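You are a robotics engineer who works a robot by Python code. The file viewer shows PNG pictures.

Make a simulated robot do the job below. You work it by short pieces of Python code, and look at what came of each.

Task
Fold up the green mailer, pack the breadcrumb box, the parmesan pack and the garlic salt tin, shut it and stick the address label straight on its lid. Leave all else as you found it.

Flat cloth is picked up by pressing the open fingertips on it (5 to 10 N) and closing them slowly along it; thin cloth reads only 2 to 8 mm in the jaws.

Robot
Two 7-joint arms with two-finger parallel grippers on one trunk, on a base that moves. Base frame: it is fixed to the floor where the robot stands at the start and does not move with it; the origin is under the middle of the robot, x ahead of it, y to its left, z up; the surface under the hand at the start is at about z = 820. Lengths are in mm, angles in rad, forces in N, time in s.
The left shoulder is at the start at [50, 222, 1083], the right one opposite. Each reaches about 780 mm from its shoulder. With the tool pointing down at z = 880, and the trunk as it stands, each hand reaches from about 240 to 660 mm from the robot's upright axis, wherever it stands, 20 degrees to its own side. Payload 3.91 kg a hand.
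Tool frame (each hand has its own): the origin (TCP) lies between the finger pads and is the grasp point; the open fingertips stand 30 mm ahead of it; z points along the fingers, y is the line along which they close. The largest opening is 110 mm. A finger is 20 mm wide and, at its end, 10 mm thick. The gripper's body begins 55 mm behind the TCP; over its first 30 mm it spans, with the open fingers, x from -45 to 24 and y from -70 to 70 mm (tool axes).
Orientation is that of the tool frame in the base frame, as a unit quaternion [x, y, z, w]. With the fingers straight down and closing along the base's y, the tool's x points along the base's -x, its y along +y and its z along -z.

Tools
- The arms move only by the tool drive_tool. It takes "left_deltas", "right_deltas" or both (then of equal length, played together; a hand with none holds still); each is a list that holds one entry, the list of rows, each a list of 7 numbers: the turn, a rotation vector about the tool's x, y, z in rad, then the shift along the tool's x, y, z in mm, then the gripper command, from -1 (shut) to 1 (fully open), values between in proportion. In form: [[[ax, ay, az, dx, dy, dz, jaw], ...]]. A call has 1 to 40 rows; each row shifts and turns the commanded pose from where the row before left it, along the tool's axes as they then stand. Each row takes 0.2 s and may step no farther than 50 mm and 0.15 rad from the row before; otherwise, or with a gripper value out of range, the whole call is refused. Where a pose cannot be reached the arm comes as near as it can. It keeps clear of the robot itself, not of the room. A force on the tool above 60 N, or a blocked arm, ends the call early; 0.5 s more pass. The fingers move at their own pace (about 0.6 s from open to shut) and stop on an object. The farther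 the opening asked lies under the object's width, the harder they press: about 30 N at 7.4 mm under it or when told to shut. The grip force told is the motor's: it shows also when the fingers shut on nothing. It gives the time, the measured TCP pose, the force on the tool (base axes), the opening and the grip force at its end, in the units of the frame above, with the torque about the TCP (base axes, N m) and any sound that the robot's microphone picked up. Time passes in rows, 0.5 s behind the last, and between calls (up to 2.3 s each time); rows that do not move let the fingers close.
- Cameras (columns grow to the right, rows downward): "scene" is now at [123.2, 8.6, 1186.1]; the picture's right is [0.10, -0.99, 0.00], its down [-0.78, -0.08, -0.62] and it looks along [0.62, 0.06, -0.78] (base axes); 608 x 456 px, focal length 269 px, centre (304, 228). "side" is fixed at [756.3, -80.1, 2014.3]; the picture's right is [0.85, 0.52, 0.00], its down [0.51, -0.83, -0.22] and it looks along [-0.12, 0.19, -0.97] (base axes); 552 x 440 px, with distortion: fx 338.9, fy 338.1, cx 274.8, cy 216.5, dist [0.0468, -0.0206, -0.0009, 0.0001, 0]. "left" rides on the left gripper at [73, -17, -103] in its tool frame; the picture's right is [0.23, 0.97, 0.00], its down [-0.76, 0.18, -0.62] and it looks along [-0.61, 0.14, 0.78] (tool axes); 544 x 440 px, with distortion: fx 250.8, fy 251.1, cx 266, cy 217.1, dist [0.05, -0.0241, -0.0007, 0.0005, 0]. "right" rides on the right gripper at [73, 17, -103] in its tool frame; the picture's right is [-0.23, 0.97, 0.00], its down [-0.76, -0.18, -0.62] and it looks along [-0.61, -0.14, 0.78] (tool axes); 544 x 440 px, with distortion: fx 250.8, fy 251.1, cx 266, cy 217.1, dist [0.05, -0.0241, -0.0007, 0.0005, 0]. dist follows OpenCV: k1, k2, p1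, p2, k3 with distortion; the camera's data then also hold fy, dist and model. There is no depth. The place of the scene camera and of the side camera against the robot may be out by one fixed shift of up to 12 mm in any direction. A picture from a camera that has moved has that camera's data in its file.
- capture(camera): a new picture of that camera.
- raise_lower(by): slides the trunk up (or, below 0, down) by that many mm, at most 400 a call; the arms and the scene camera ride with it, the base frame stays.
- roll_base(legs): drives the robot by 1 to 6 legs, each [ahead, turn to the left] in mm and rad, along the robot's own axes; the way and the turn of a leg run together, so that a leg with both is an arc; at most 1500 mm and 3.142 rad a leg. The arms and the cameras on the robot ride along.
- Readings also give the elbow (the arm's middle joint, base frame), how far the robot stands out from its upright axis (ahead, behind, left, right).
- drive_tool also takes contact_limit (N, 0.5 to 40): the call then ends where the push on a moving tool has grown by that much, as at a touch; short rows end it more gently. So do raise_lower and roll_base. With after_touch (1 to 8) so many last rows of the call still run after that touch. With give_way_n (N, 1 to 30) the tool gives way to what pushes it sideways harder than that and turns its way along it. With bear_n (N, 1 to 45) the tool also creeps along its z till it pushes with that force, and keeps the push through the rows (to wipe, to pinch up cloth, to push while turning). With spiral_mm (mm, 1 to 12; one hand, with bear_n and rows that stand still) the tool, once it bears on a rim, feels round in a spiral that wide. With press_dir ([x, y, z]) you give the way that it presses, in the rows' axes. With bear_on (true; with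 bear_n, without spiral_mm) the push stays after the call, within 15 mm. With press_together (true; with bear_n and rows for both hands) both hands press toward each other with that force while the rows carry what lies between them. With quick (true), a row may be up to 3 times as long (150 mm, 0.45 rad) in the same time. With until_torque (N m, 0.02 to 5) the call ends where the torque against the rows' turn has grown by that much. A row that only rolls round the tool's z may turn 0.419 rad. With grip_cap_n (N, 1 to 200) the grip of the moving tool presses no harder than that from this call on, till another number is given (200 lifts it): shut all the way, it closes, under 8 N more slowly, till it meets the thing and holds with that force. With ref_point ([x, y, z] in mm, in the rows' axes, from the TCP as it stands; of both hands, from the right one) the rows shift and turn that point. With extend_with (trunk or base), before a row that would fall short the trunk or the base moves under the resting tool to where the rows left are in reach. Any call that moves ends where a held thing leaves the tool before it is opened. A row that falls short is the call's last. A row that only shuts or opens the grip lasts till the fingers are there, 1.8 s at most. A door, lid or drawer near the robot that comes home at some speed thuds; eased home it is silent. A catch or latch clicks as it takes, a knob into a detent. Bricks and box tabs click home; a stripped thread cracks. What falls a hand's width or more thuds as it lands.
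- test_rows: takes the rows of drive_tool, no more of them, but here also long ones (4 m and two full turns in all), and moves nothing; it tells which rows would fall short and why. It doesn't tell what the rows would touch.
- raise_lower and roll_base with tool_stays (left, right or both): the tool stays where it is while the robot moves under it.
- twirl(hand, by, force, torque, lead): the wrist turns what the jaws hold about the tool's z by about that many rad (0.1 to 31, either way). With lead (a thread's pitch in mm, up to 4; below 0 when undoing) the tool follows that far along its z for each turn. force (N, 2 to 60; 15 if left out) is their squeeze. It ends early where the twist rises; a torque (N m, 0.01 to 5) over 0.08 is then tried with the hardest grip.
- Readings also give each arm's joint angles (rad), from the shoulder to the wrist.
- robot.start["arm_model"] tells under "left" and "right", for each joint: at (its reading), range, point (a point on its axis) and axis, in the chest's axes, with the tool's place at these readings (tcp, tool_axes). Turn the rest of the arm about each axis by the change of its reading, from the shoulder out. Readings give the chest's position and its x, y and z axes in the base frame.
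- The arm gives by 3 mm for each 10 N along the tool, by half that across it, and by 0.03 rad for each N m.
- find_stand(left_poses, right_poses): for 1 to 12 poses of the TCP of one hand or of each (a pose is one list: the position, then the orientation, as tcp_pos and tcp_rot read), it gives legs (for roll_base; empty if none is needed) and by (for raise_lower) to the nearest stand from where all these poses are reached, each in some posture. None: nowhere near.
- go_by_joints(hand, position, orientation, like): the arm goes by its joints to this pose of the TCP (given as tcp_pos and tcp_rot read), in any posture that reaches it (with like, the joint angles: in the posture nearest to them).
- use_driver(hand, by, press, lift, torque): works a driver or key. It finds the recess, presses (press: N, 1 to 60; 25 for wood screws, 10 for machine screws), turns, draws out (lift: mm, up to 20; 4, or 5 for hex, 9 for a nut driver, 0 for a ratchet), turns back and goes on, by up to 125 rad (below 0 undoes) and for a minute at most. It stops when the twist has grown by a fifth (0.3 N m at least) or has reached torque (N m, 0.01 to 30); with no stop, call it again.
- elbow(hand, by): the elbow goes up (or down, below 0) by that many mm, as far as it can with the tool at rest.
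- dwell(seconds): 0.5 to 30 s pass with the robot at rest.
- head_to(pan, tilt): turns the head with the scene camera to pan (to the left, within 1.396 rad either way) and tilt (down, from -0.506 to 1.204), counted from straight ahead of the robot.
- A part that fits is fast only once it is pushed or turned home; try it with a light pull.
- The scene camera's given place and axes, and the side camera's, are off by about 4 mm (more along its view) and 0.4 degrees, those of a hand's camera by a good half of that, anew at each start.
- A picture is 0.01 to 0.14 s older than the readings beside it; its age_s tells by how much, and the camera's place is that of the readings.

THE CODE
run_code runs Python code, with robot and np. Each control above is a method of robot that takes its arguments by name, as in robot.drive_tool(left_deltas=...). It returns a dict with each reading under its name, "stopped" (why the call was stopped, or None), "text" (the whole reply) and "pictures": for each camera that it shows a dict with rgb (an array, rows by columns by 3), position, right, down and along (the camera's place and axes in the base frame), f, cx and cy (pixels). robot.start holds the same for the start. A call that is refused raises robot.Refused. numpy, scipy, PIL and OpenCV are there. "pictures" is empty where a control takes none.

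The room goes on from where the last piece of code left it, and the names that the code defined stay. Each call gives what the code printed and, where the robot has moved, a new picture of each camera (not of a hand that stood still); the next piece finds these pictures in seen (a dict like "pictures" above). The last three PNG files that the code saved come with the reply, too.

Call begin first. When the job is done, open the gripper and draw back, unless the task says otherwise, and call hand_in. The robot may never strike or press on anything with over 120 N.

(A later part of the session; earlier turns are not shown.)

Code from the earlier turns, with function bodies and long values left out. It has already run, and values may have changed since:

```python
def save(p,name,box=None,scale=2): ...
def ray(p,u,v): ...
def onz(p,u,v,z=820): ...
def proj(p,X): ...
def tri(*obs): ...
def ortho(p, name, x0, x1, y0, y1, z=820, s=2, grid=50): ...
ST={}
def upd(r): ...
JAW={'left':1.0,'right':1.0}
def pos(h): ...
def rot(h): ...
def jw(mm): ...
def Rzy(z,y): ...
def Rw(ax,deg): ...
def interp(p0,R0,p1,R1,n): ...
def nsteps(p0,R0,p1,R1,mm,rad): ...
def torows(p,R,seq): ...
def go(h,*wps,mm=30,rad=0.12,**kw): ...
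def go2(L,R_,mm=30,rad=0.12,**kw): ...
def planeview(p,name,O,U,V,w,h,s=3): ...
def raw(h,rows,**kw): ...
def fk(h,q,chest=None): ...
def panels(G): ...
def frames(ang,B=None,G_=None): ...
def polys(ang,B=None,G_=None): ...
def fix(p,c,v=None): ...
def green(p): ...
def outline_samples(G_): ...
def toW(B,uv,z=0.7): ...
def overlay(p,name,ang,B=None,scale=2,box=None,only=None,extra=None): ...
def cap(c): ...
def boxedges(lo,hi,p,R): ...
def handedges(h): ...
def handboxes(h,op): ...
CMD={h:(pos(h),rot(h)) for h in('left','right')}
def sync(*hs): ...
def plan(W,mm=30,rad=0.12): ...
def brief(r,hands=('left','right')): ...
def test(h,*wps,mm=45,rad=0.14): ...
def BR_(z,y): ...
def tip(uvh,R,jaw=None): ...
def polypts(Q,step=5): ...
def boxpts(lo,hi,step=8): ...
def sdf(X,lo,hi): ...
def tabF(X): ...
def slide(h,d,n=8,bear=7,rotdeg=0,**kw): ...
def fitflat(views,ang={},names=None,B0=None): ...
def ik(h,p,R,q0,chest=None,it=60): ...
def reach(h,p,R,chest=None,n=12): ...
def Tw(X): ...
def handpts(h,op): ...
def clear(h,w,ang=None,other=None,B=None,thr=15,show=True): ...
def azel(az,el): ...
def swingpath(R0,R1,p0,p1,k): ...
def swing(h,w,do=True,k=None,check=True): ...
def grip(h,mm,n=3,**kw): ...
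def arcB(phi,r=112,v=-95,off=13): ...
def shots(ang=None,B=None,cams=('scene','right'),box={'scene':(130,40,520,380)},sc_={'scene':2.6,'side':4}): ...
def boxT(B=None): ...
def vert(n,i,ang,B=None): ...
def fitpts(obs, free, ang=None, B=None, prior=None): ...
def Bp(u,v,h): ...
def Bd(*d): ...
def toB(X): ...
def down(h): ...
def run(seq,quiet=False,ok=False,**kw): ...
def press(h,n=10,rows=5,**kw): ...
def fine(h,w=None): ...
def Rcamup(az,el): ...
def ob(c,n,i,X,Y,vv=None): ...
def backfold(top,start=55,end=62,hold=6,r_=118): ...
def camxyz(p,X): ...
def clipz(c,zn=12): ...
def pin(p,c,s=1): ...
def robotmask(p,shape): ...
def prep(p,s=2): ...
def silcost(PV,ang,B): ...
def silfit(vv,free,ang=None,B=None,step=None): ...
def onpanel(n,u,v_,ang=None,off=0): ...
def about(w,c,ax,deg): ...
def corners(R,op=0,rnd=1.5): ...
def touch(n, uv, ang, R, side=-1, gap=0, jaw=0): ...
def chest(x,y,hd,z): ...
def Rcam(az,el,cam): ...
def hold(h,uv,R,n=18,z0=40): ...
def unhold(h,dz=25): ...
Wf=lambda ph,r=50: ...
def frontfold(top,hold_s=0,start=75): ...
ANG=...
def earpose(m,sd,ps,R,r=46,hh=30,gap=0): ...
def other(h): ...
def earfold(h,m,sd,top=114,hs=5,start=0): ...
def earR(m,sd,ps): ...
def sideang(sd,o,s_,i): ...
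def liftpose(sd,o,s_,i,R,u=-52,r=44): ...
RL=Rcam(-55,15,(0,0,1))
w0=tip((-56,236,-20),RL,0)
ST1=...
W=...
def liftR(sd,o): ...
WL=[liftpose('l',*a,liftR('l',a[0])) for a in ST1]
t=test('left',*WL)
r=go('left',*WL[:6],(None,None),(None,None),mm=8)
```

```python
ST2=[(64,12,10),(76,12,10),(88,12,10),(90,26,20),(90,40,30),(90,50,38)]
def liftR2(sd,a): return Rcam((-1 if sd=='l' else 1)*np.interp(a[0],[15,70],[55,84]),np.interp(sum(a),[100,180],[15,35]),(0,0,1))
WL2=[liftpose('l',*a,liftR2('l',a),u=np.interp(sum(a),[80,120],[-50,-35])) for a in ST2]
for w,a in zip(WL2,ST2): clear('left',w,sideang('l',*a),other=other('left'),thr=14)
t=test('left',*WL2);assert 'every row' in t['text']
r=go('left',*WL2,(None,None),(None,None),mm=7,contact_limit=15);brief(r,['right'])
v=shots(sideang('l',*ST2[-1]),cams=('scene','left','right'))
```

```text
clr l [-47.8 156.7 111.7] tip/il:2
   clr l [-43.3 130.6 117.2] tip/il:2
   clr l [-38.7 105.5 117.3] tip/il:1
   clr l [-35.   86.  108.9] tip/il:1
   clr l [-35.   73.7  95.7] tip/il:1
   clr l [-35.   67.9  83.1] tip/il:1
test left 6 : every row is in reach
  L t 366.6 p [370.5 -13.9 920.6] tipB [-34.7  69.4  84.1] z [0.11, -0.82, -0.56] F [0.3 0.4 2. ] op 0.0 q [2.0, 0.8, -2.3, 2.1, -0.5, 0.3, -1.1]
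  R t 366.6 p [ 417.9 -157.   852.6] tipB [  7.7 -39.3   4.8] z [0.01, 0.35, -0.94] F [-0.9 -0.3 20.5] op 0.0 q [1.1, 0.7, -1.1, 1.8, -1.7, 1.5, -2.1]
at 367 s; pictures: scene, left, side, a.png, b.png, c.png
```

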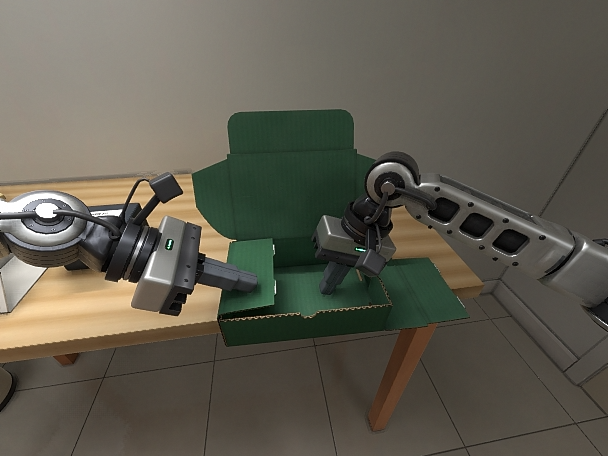

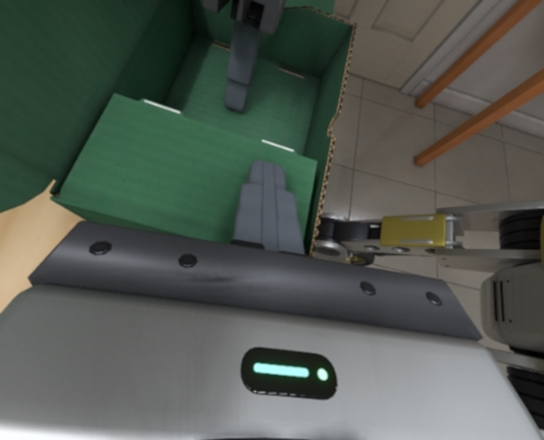

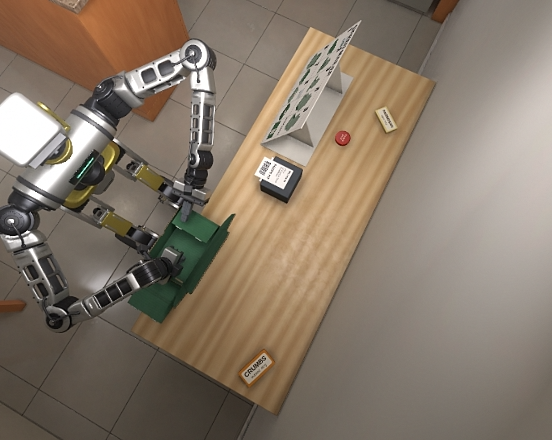

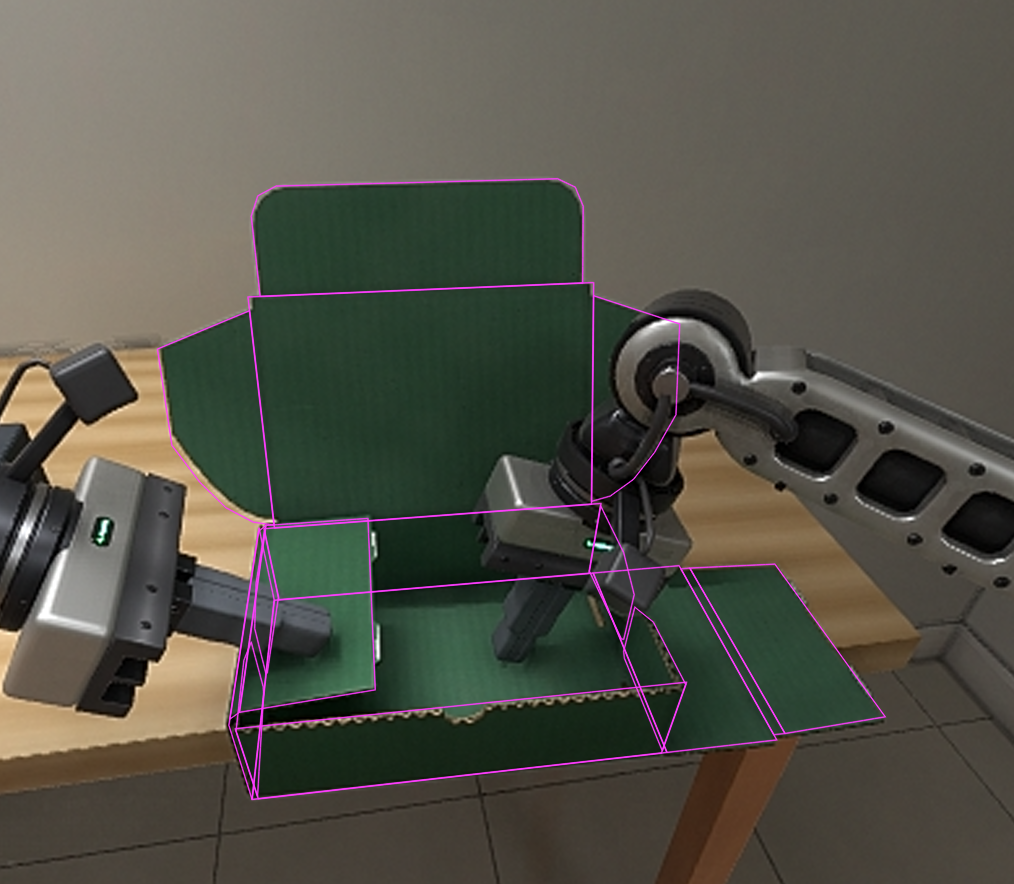

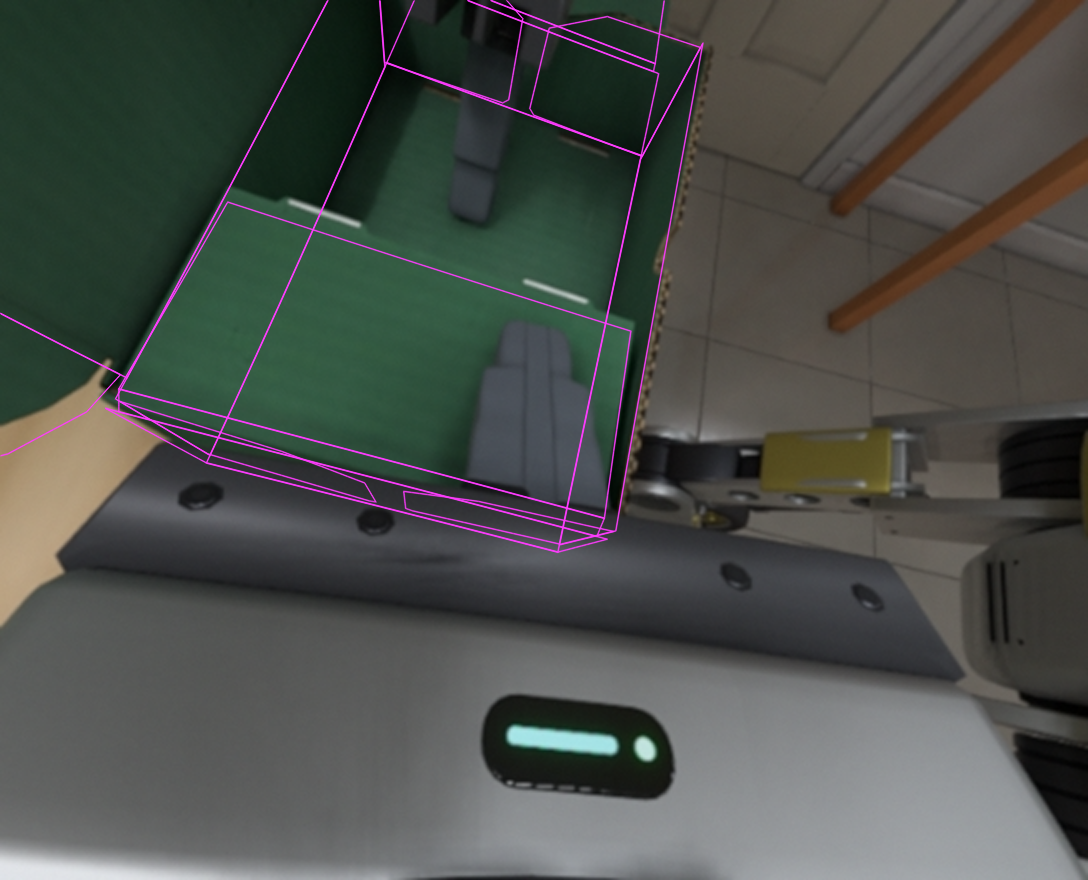

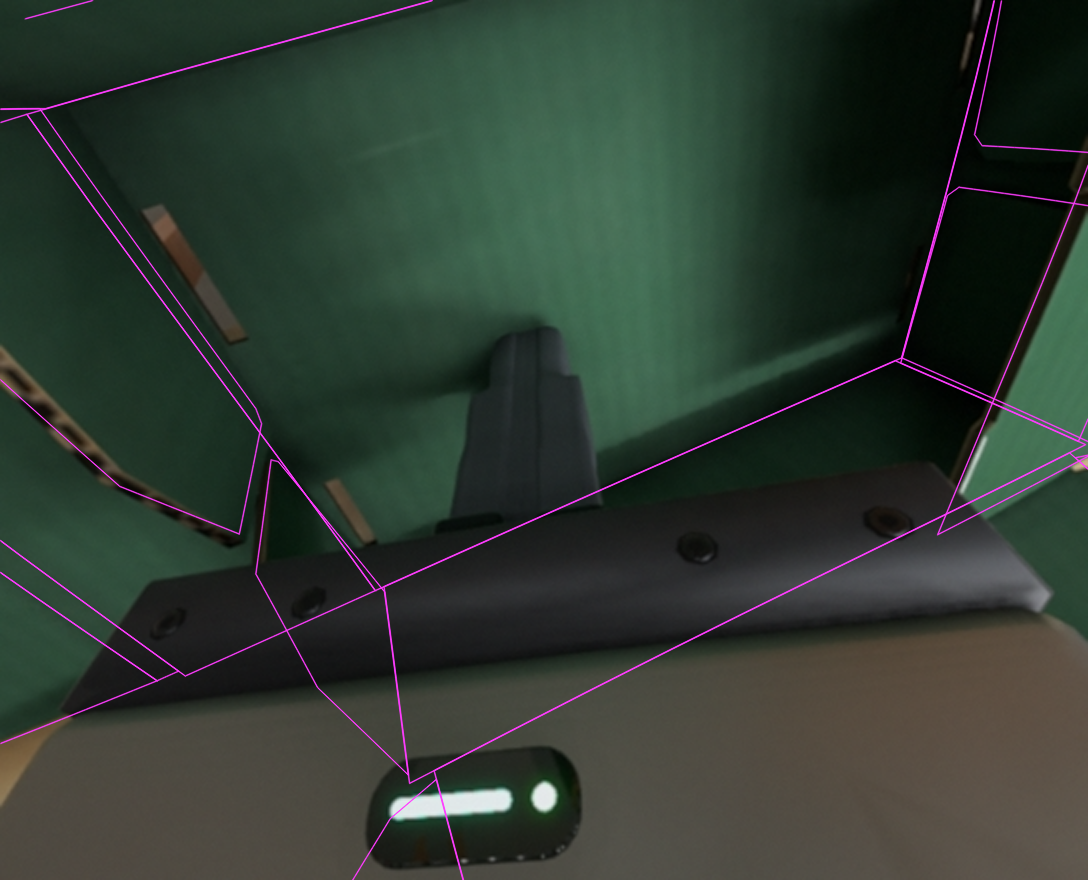

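```python
upd(robot.dwell(seconds=5))
back=[liftpose('l',*a,Rcam(-84,35,(0,0,1)),u=-35) for a in[(90,38,26),(84,28,16),(72,24,12),(60,20,8)]]
go('left',*back,(back[-1][0]+Bd(0,25,10),None),mm=12)
v={c:cap(c) for c in('scene','side','left')}
a,_=silfit(v,['ol','sl','il'],sideang('l',62,22,10),step=(4,2,1))
v=shots(a,cams=('scene','left'))
```

```text
L t 374.5 p [368.3 103.3 957.1] tipB [-34.9 186.9 120.2] z [0.1, -0.81, -0.57] F [-0.5  0.8  1.1] op 0.0 q [2.1, 1.2, -2.2, 2.1, -0.6, 0.8, -1.1]
silfit {'ol': 69.0, 'sl': 34.0, 'il': 17.0} 10978
at 375 s; pictures: scene, left, side, a.png, b.png
```

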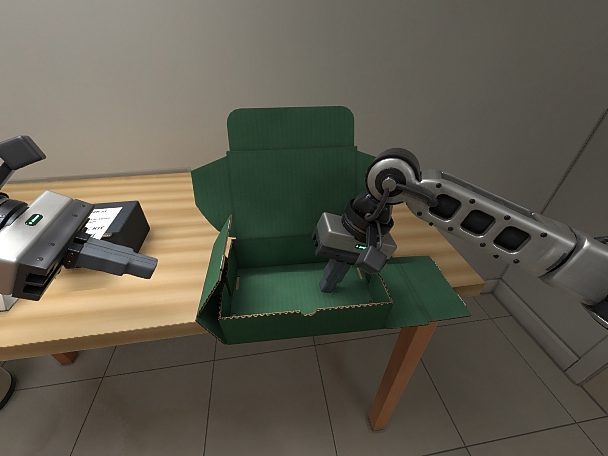

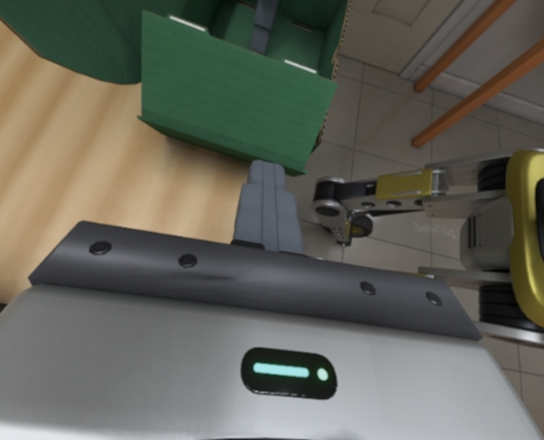

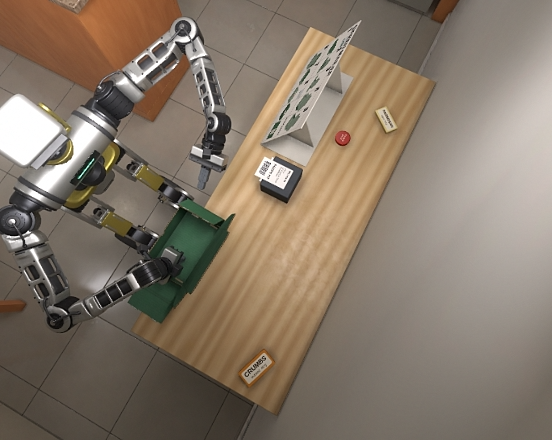

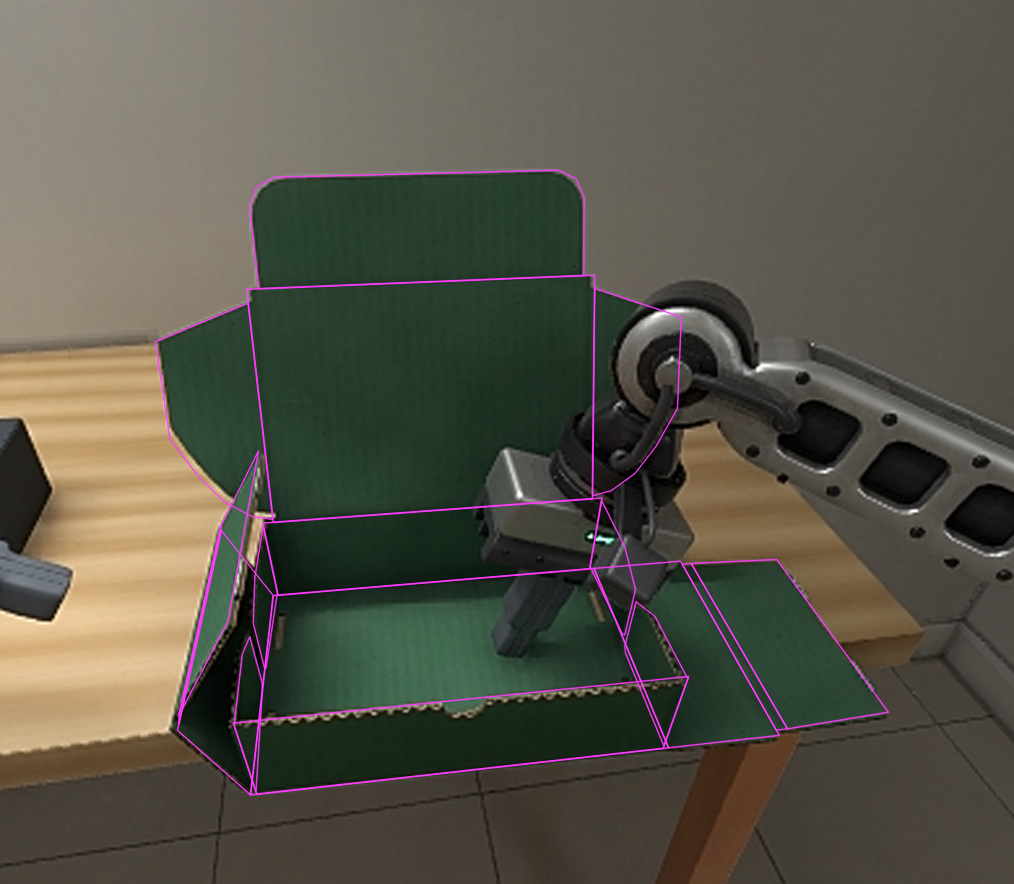

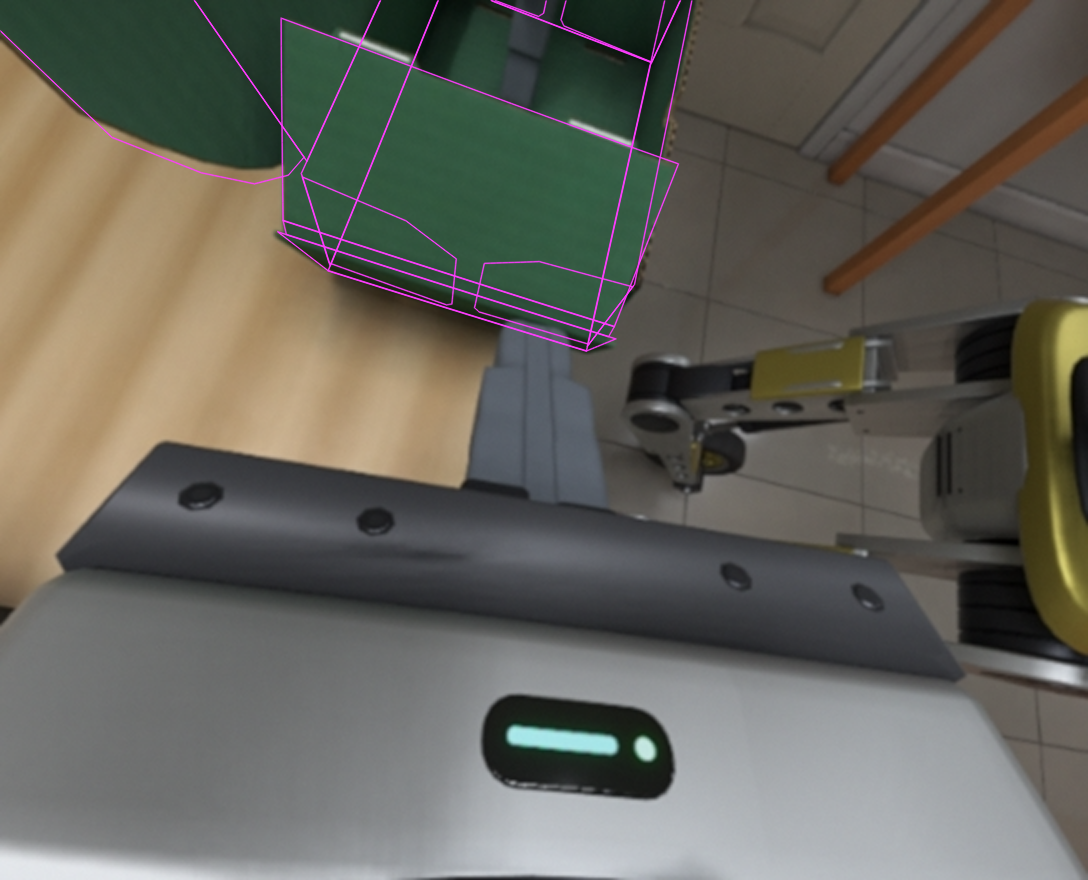

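```python
ANG=a
def rollpose(sd,st,el,op=None,r=44,gap=1.5,u=0,lift=0):
    sg=1 if sd=='l' else -1
    T=frames(sideang(sd,*st))[1]['i'+sd];N=-T[:3,2];C=(T@[u,sg*(117+67+7+r),0,1])[:3]+N*(1.4+lift)
    R=Rcam(-90*sg,min(el,89.99),(-1,0,0));yin=Bd(0,-sg*np.sin(np.radians(el)),np.cos(np.radians(el)))
    A=C+N*max(0,-9*(yin@N))
    if op is None: op=(118.4+gap-sg*toB(A)[1])/np.sin(np.radians(el))
    return (A-op/2*yin-30*R[:,2],R,op)
RS=[((69,34,17),58,62),((80,38,20),58,62),((90,42,24),58,62),((90,50,38),59,None),((90,56,43),64,None),((90,62,48),70,None),((90,68,53),76,None),((90,74,58),82,None),((90,80,64),87,None),((90,84,70),90,None),((90,87,76),90,None),((90,89,82),90,None)]
WR=[rollpose('l',*x) for x in RS]
for w,x in zip(WR,RS): print(round(w[2],1),end='');clear('left',w,sideang('l',*x[0]),other=other('left'),thr=12)
wpre=rollpose('l',*RS[0],lift=22)
swing('left',(wpre[0]+Bd(0,20,25),wpre[1],62))
go('left',wpre);fine('left')
t=test('left',*WR)
```

```text
62   clr l [ -0.  148.6  95.1] tip/il:1
62   clr l [ -0.  120.9  88.6] tip/il:1
62   clr l [ 0.  98.9 76.1] tip/il:2 tip/ol:8 tip/eFl:11 tip/sl:11
60.9   clr l [ 0.  93.8 59.9] tip/il:2 tip/ol:3 tip/eBl:4 tip/eFl:4
58.3   clr l [ 0.  93.7 53.8] tip/il:2 tip/ol:3 tip/eFl:4 tip/eBl:4
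54.2   clr l [ 0.  94.4 48.4] tip/il:2 tip/ol:3 tip/eBl:4 tip/eFl:4 fin/ol:12
49.3   clr l [-0.  96.  43.3] tip/il:2 tip/ol:3 tip/eFl:4 tip/eBl:4 fin/ol:9 fin/sl:10 tip/sl:11
43.7   clr l [-0.  98.3 38.6] tip/il:2 tip/ol:3 tip/eFl:4 tip/eBl:4 fin/ol:7 fin/sl:7 tip/sl:9 fin/eFl:11 fin/eBl:12
36.9   clr l [ -0.  101.5  33.6] tip/il:2 tip/ol:3 tip/eFl:4 tip/eBl:4 fin/ol:4 fin/sl:5 fin/eFl:8 fin/eBl:9 tip/sl:10 fin/il:12
30.4   clr l [  0.  104.7  29.9] tip/il:2 tip/ol:3 fin/ol:3 fin/sl:3 tip/eFl:4 tip/eBl:4 fin/eFl:5 fin/eBl:6 fin/il:10
24.1   clr l [ -0.  107.8  26.8] tip/il:2 tip/ol:3 fin/ol:3 fin/sl:3 tip/eFl:4 tip/eBl:4 fin/eFl:4 fin/eBl:5 fin/il:9
18.2   clr l [  0.  110.8  25. ] tip/il:2 tip/ol:3 fin/ol:3 fin/sl:3 tip/eFl:4 tip/eBl:4 fin/eFl:4 fin/eBl:4 fin/il:6
  L t 377.6 p [405.5  97.9 978.1] tipB [ -0.5 189.3 133. ] z [0.01, -0.53, -0.85] F [ 0.3 -0.1  0.3] op 62.1 q [2.0, 1.0, -1.9, 1.8, -0.9, 1.1, -2.4]
   off target left [-0.5  1.7  1.9] deg 0.2
  L t 378.5 p [405.7  76.9 951.6] tipB [ -0.7 168.3 106.5] z [0.01, -0.53, -0.85] F [-0.4  0.7  0.9] op 62.1 q [2.0, 0.9, -1.9, 1.9, -0.9, 1.1, -2.4]
  L t 379.5 p [405.6  78.3 953.1] tipB [ -0.7 169.9 107.9] z [0.01, -0.53, -0.85] F [-0.4 -0.5  0.3] op 62.1 q [2.0, 0.9, -1.9, 1.9, -1.0, 1.1, -2.3]
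   off target left [-0.7  2.1  1.9] deg 0.3
test left 12 : every row is in reach
at 380 s; pictures: scene, left, side
```

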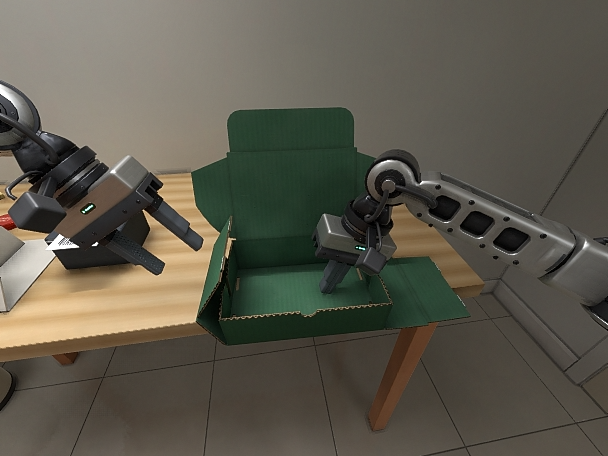

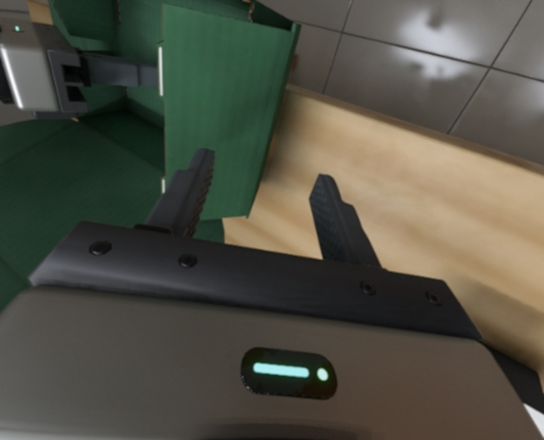

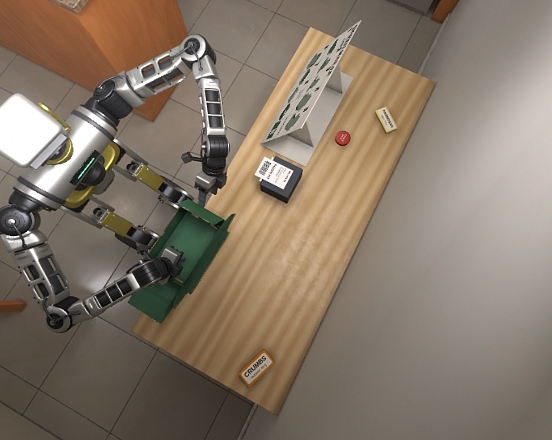

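```python
def golate(h,W,mm=4,rad=0.05,tail=2,**kw):
    p,R=CMD[h];j=JAW[h];seq=[]
    for w in W:
        n=nsteps(p,R,w[0],w[1],mm,rad);I=interp(p,R,w[0],w[1],n)
        jn=jw(w[2]) if w[2] is not None and abs(jw(w[2])-j)*55>=3.3 else j
        seq+=[(a,b,jn if i==n-1 else j) for i,(a,b) in enumerate(I)];p,R,j=w[0],w[1],jn
    seq+=[(p,R,j)]*tail
    return run({h:seq},**kw)
r=golate('left',WR[:4],mm=6,contact_limit=15)
r=golate('left',WR[4:8],contact_limit=15);brief(r,['right'])
v=shots(sideang('l',*RS[7][0]),cams=('scene','left','right'))
```

```text
L t 383.8 p [407.2   1.4 905.8] tipB [-0.3 93.2 60.4] z [0.02, -0.52, -0.86] F [ 0.1 -0.4  1.7] op 62.6 q [1.9, 0.7, -2.0, 1.9, -1.1, 0.9, -2.2]
  L t 386.6 p [407.7  -4.5 891.4] tipB [ 0.1 98.5 42. ] z [0.01, -0.14, -0.99] F [-0.4 -2.1  2. ] op 43.9 q [2.0, 0.4, -2.1, 1.8, -1.1, 1.1, -2.0]
   off target left [-0.1  0.4  3.4] deg 0.5
  R t 386.6 p [ 417.9 -157.   852.6] tipB [  7.7 -39.4   4.8] z [0.01, 0.35, -0.94] F [-0.3  0.5 20.1] op 0.0 q [1.1, 0.7, -1.1, 1.8, -1.7, 1.5, -2.1]
at 387 s; pictures: scene, left, side, a.png, b.png, c.png
```

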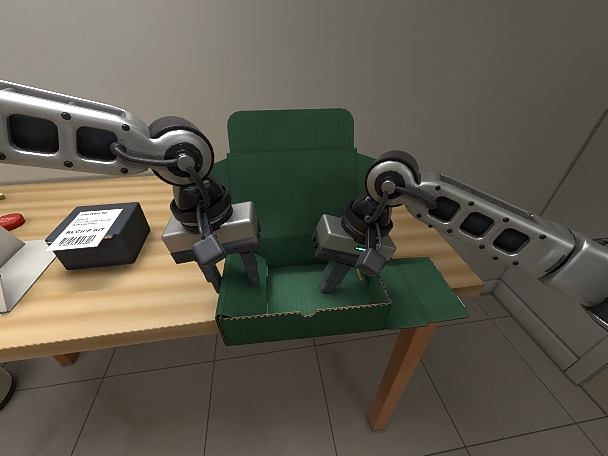

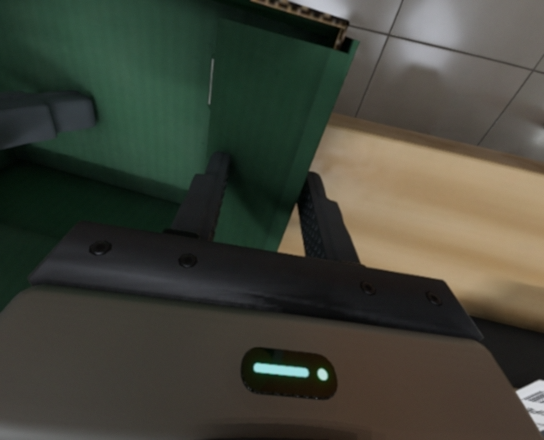

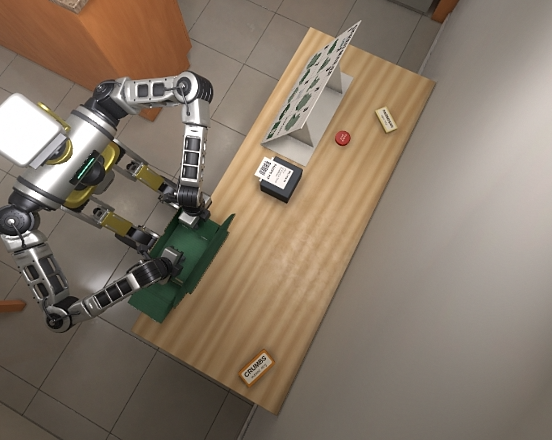

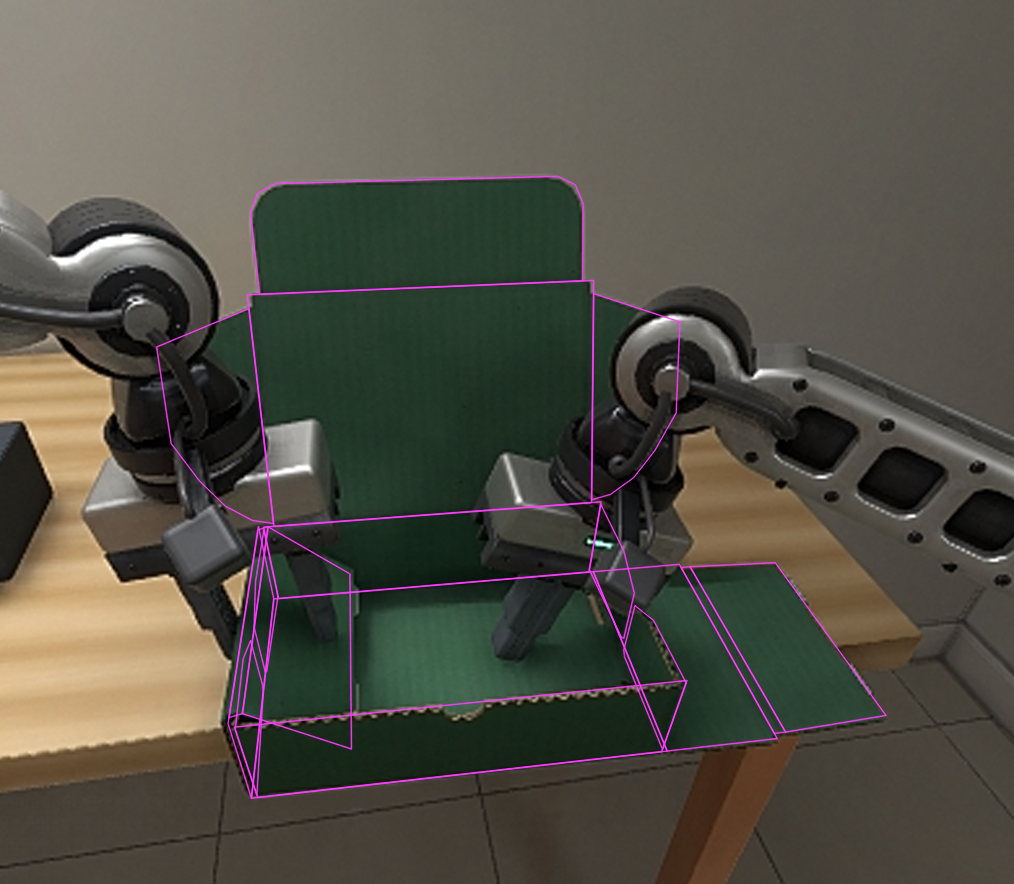

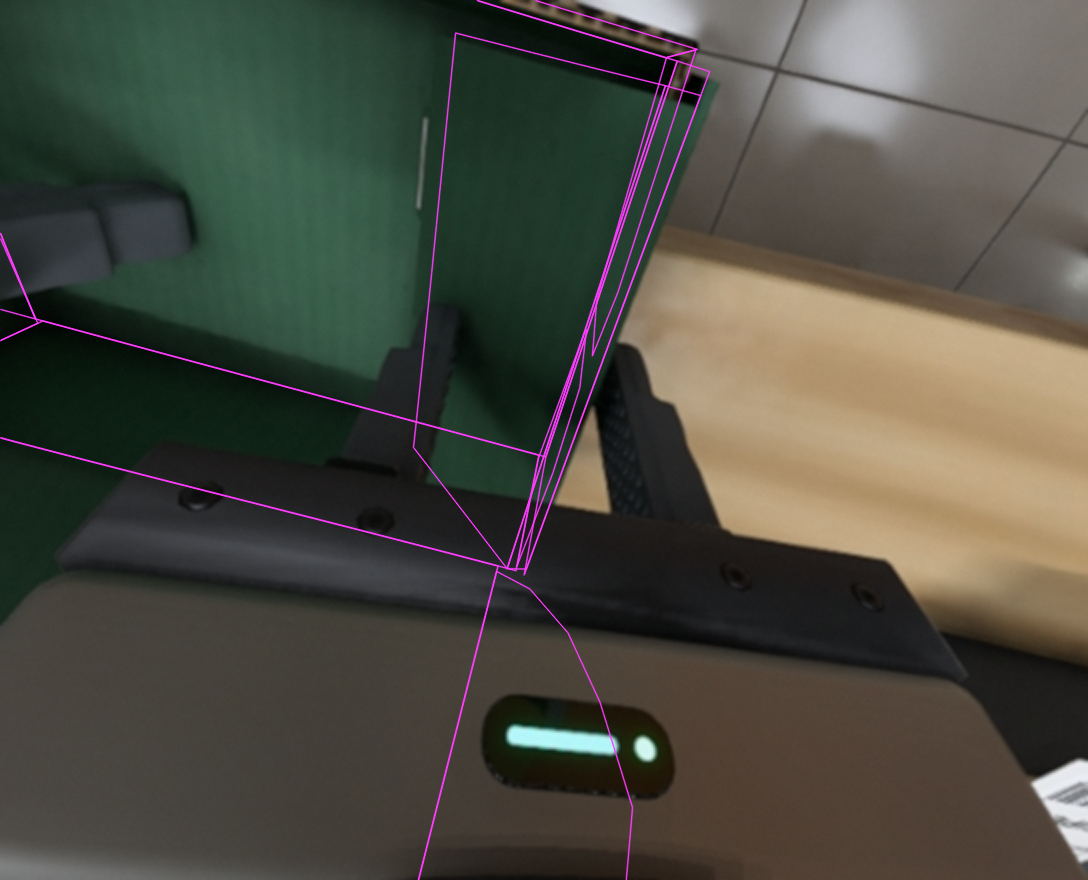

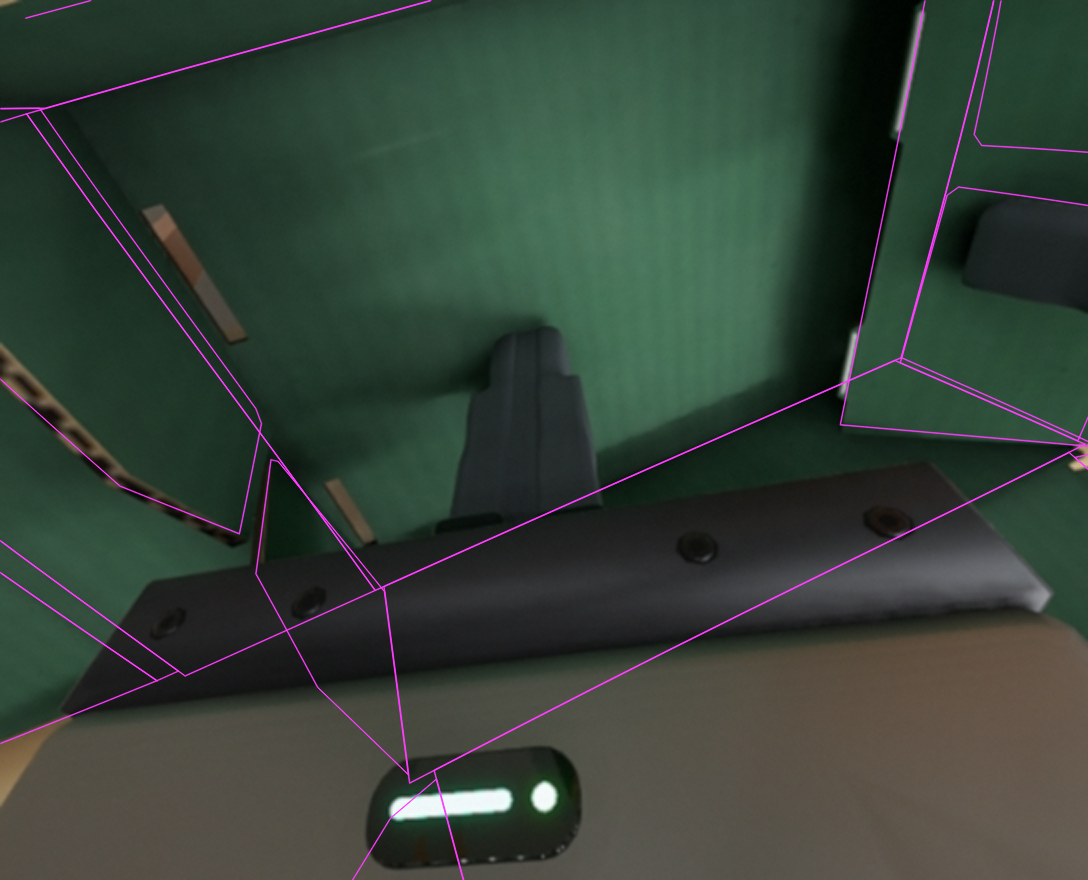

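```python
r=golate('left',WR[8:],contact_limit=15);print(ST['left_finger_force'])
Rv=WR[-1][1]
r=golate('left',[tip((0,112.6,21),Rv,13.5)],tail=3);print(ST['left_finger_force'])
r=golate('left',[tip((0,113.4,20),Rv,8)],tail=4);print(ST['left_finger_force'])
v=shots(sideang('l',90,90,90),cams=('scene','left','right'))
```

```text
L t 388.6 p [407.8  -0.2 879. ] tipB [  0.3 106.7  29.3] z [0.01, -0.02, -1.0] F [ 0.6 -9.7  8.1] op 21.5 q [2.0, 0.3, -2.1, 1.7, -1.2, 1.1, -1.9]
   off target left [ 0.2 -3.7  4.3] deg 1.0
14.7
  L t 389.7 p [407.4   1.1 880.4] tipB [ -0.1 107.5  30.7] z [0.01, -0.03, -1.0] F [ -1.7 -11.8  15.3] op 19.5 q [2.0, 0.3, -2.1, 1.7, -1.2, 1.1, -2.0]
   off target left [-0.2 -4.2  9.7] deg 1.9
27.1
  L t 390.8 p [407.4   1.2 880.4] tipB [ -0.1 107.6  30.7] z [0.01, -0.03, -1.0] F [ -1.1 -10.2  18. ] op 19.5 q [2.0, 0.3, -2.1, 1.7, -1.2, 1.1, -2.0]
   off target left [-0.2 -4.9 10.7] deg 1.9
26.8
at 391 s; pictures: scene, left, side, a.png, b.png, c.png
```

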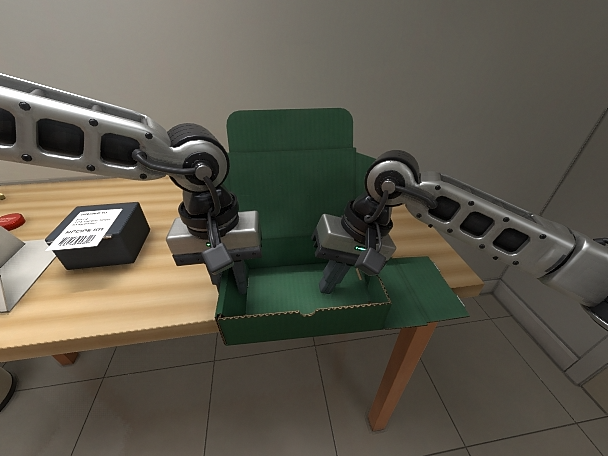

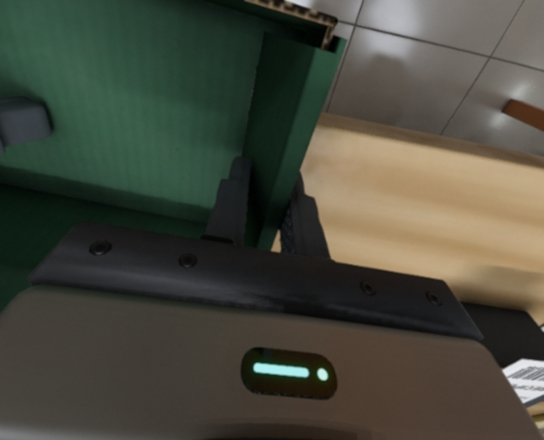

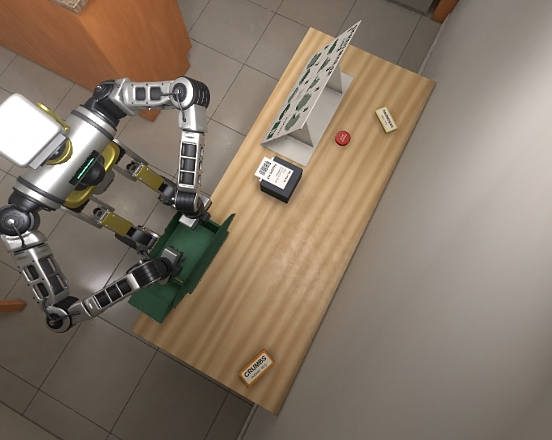

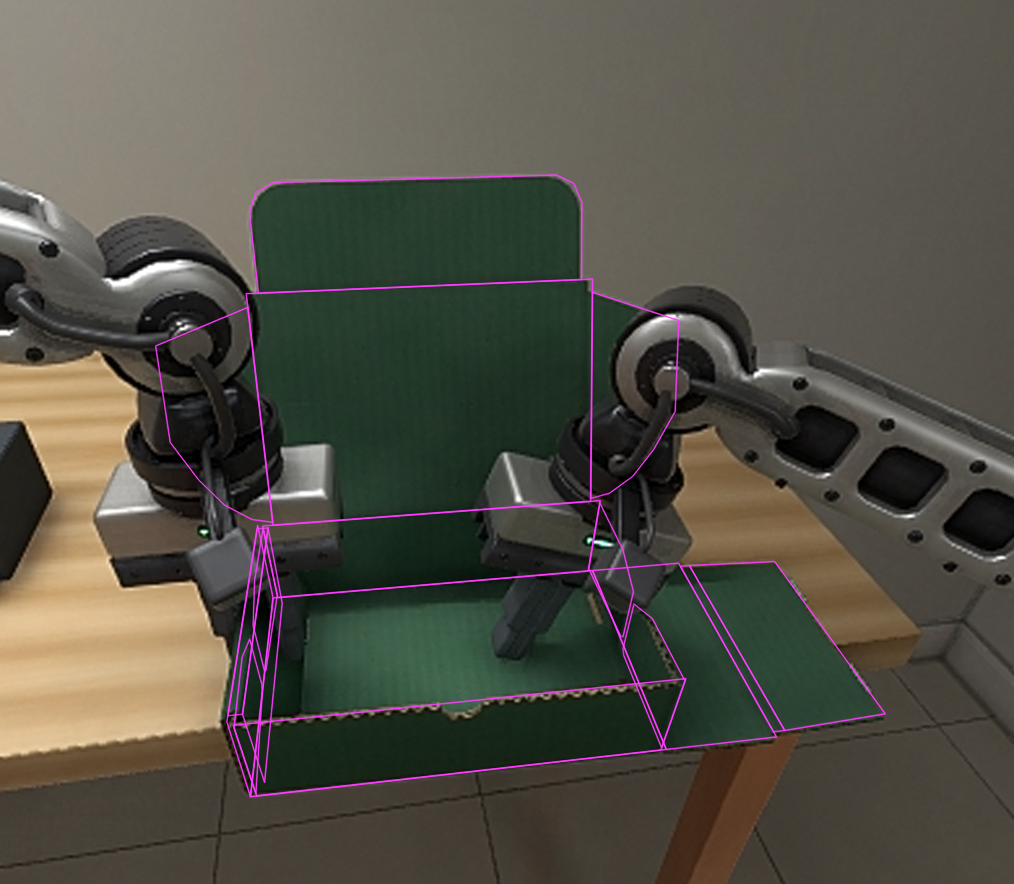

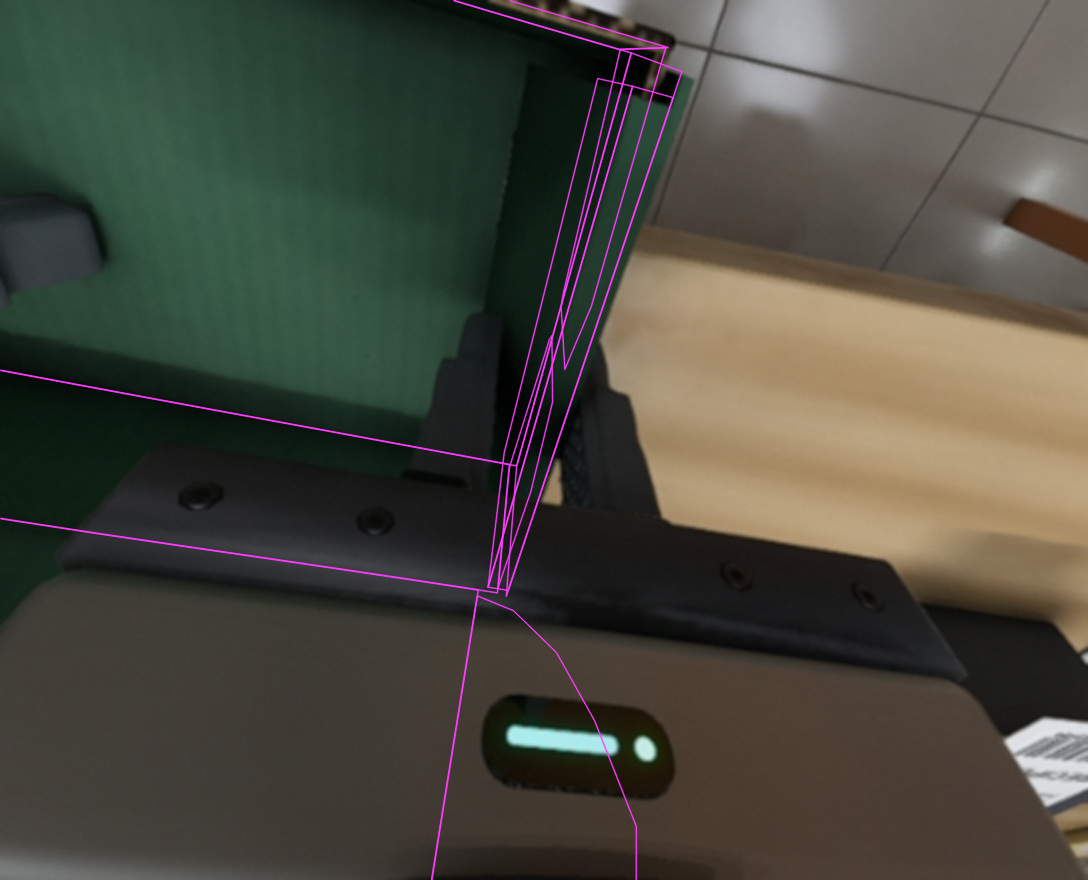

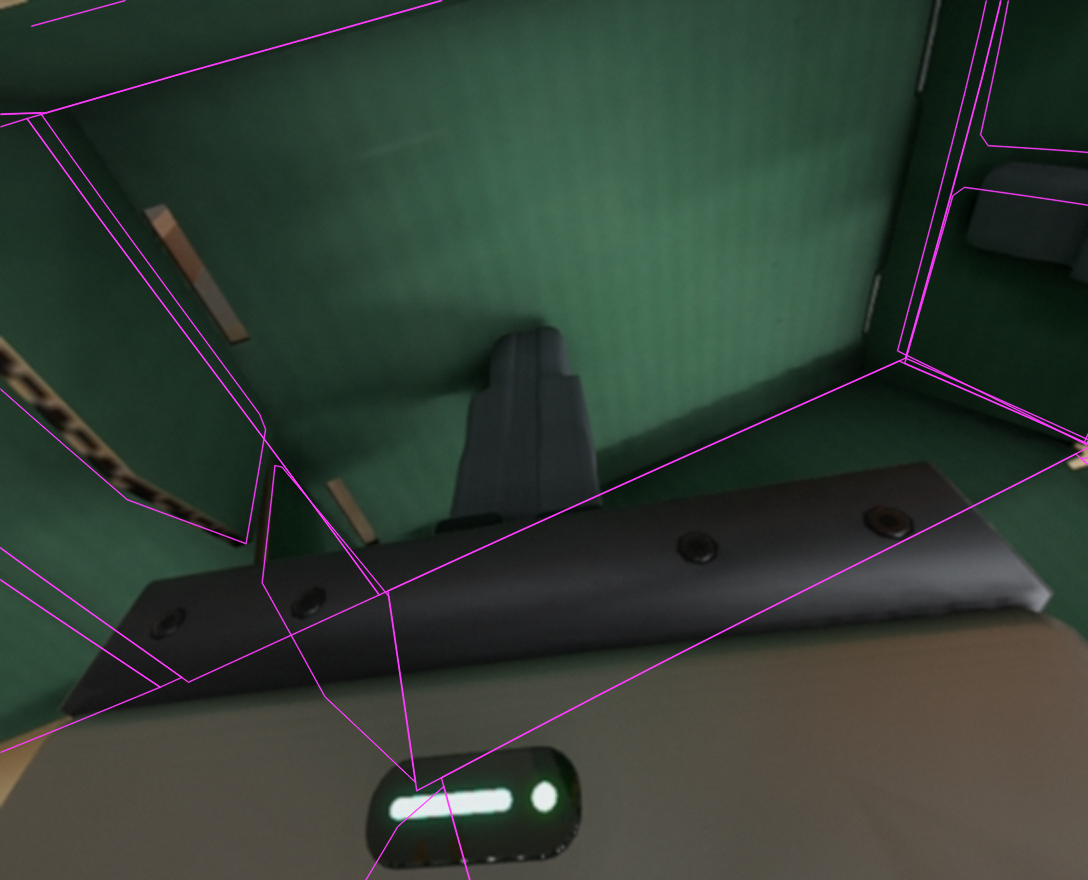

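```python
r=go('left',tip((0,111.5,30),Rv),(None,None),(None,None),mm=2);print(ST['left_finger_force'])
r=go('left',tip((0,112.5,34),Rv),(None,None),(None,None),mm=1.5);print(ST['left_finger_force'])
v=shots(sideang('l',90,90,90),cams=('left','right'))
```

```text
L t 392.5 p [408.    2.6 879.1] tipB [  0.5 109.2  29.4] z [0.01, -0.02, -1.0] F [ 0.5 -7.9 -1.3] op 17.4 q [2.0, 0.3, -2.1, 1.7, -1.2, 1.1, -1.9]
21.0
  L t 393.6 p [406.9   5.9 882.8] tipB [ -0.6 113.   33.1] z [0.0, -0.01, -1.0] F [-0.3 -3.1 -5.2] op 9.4 q [2.0, 0.3, -2.1, 1.7, -1.2, 1.1, -2.0]
11.8
at 394 s; pictures: scene, left, side, a.png, b.png
```

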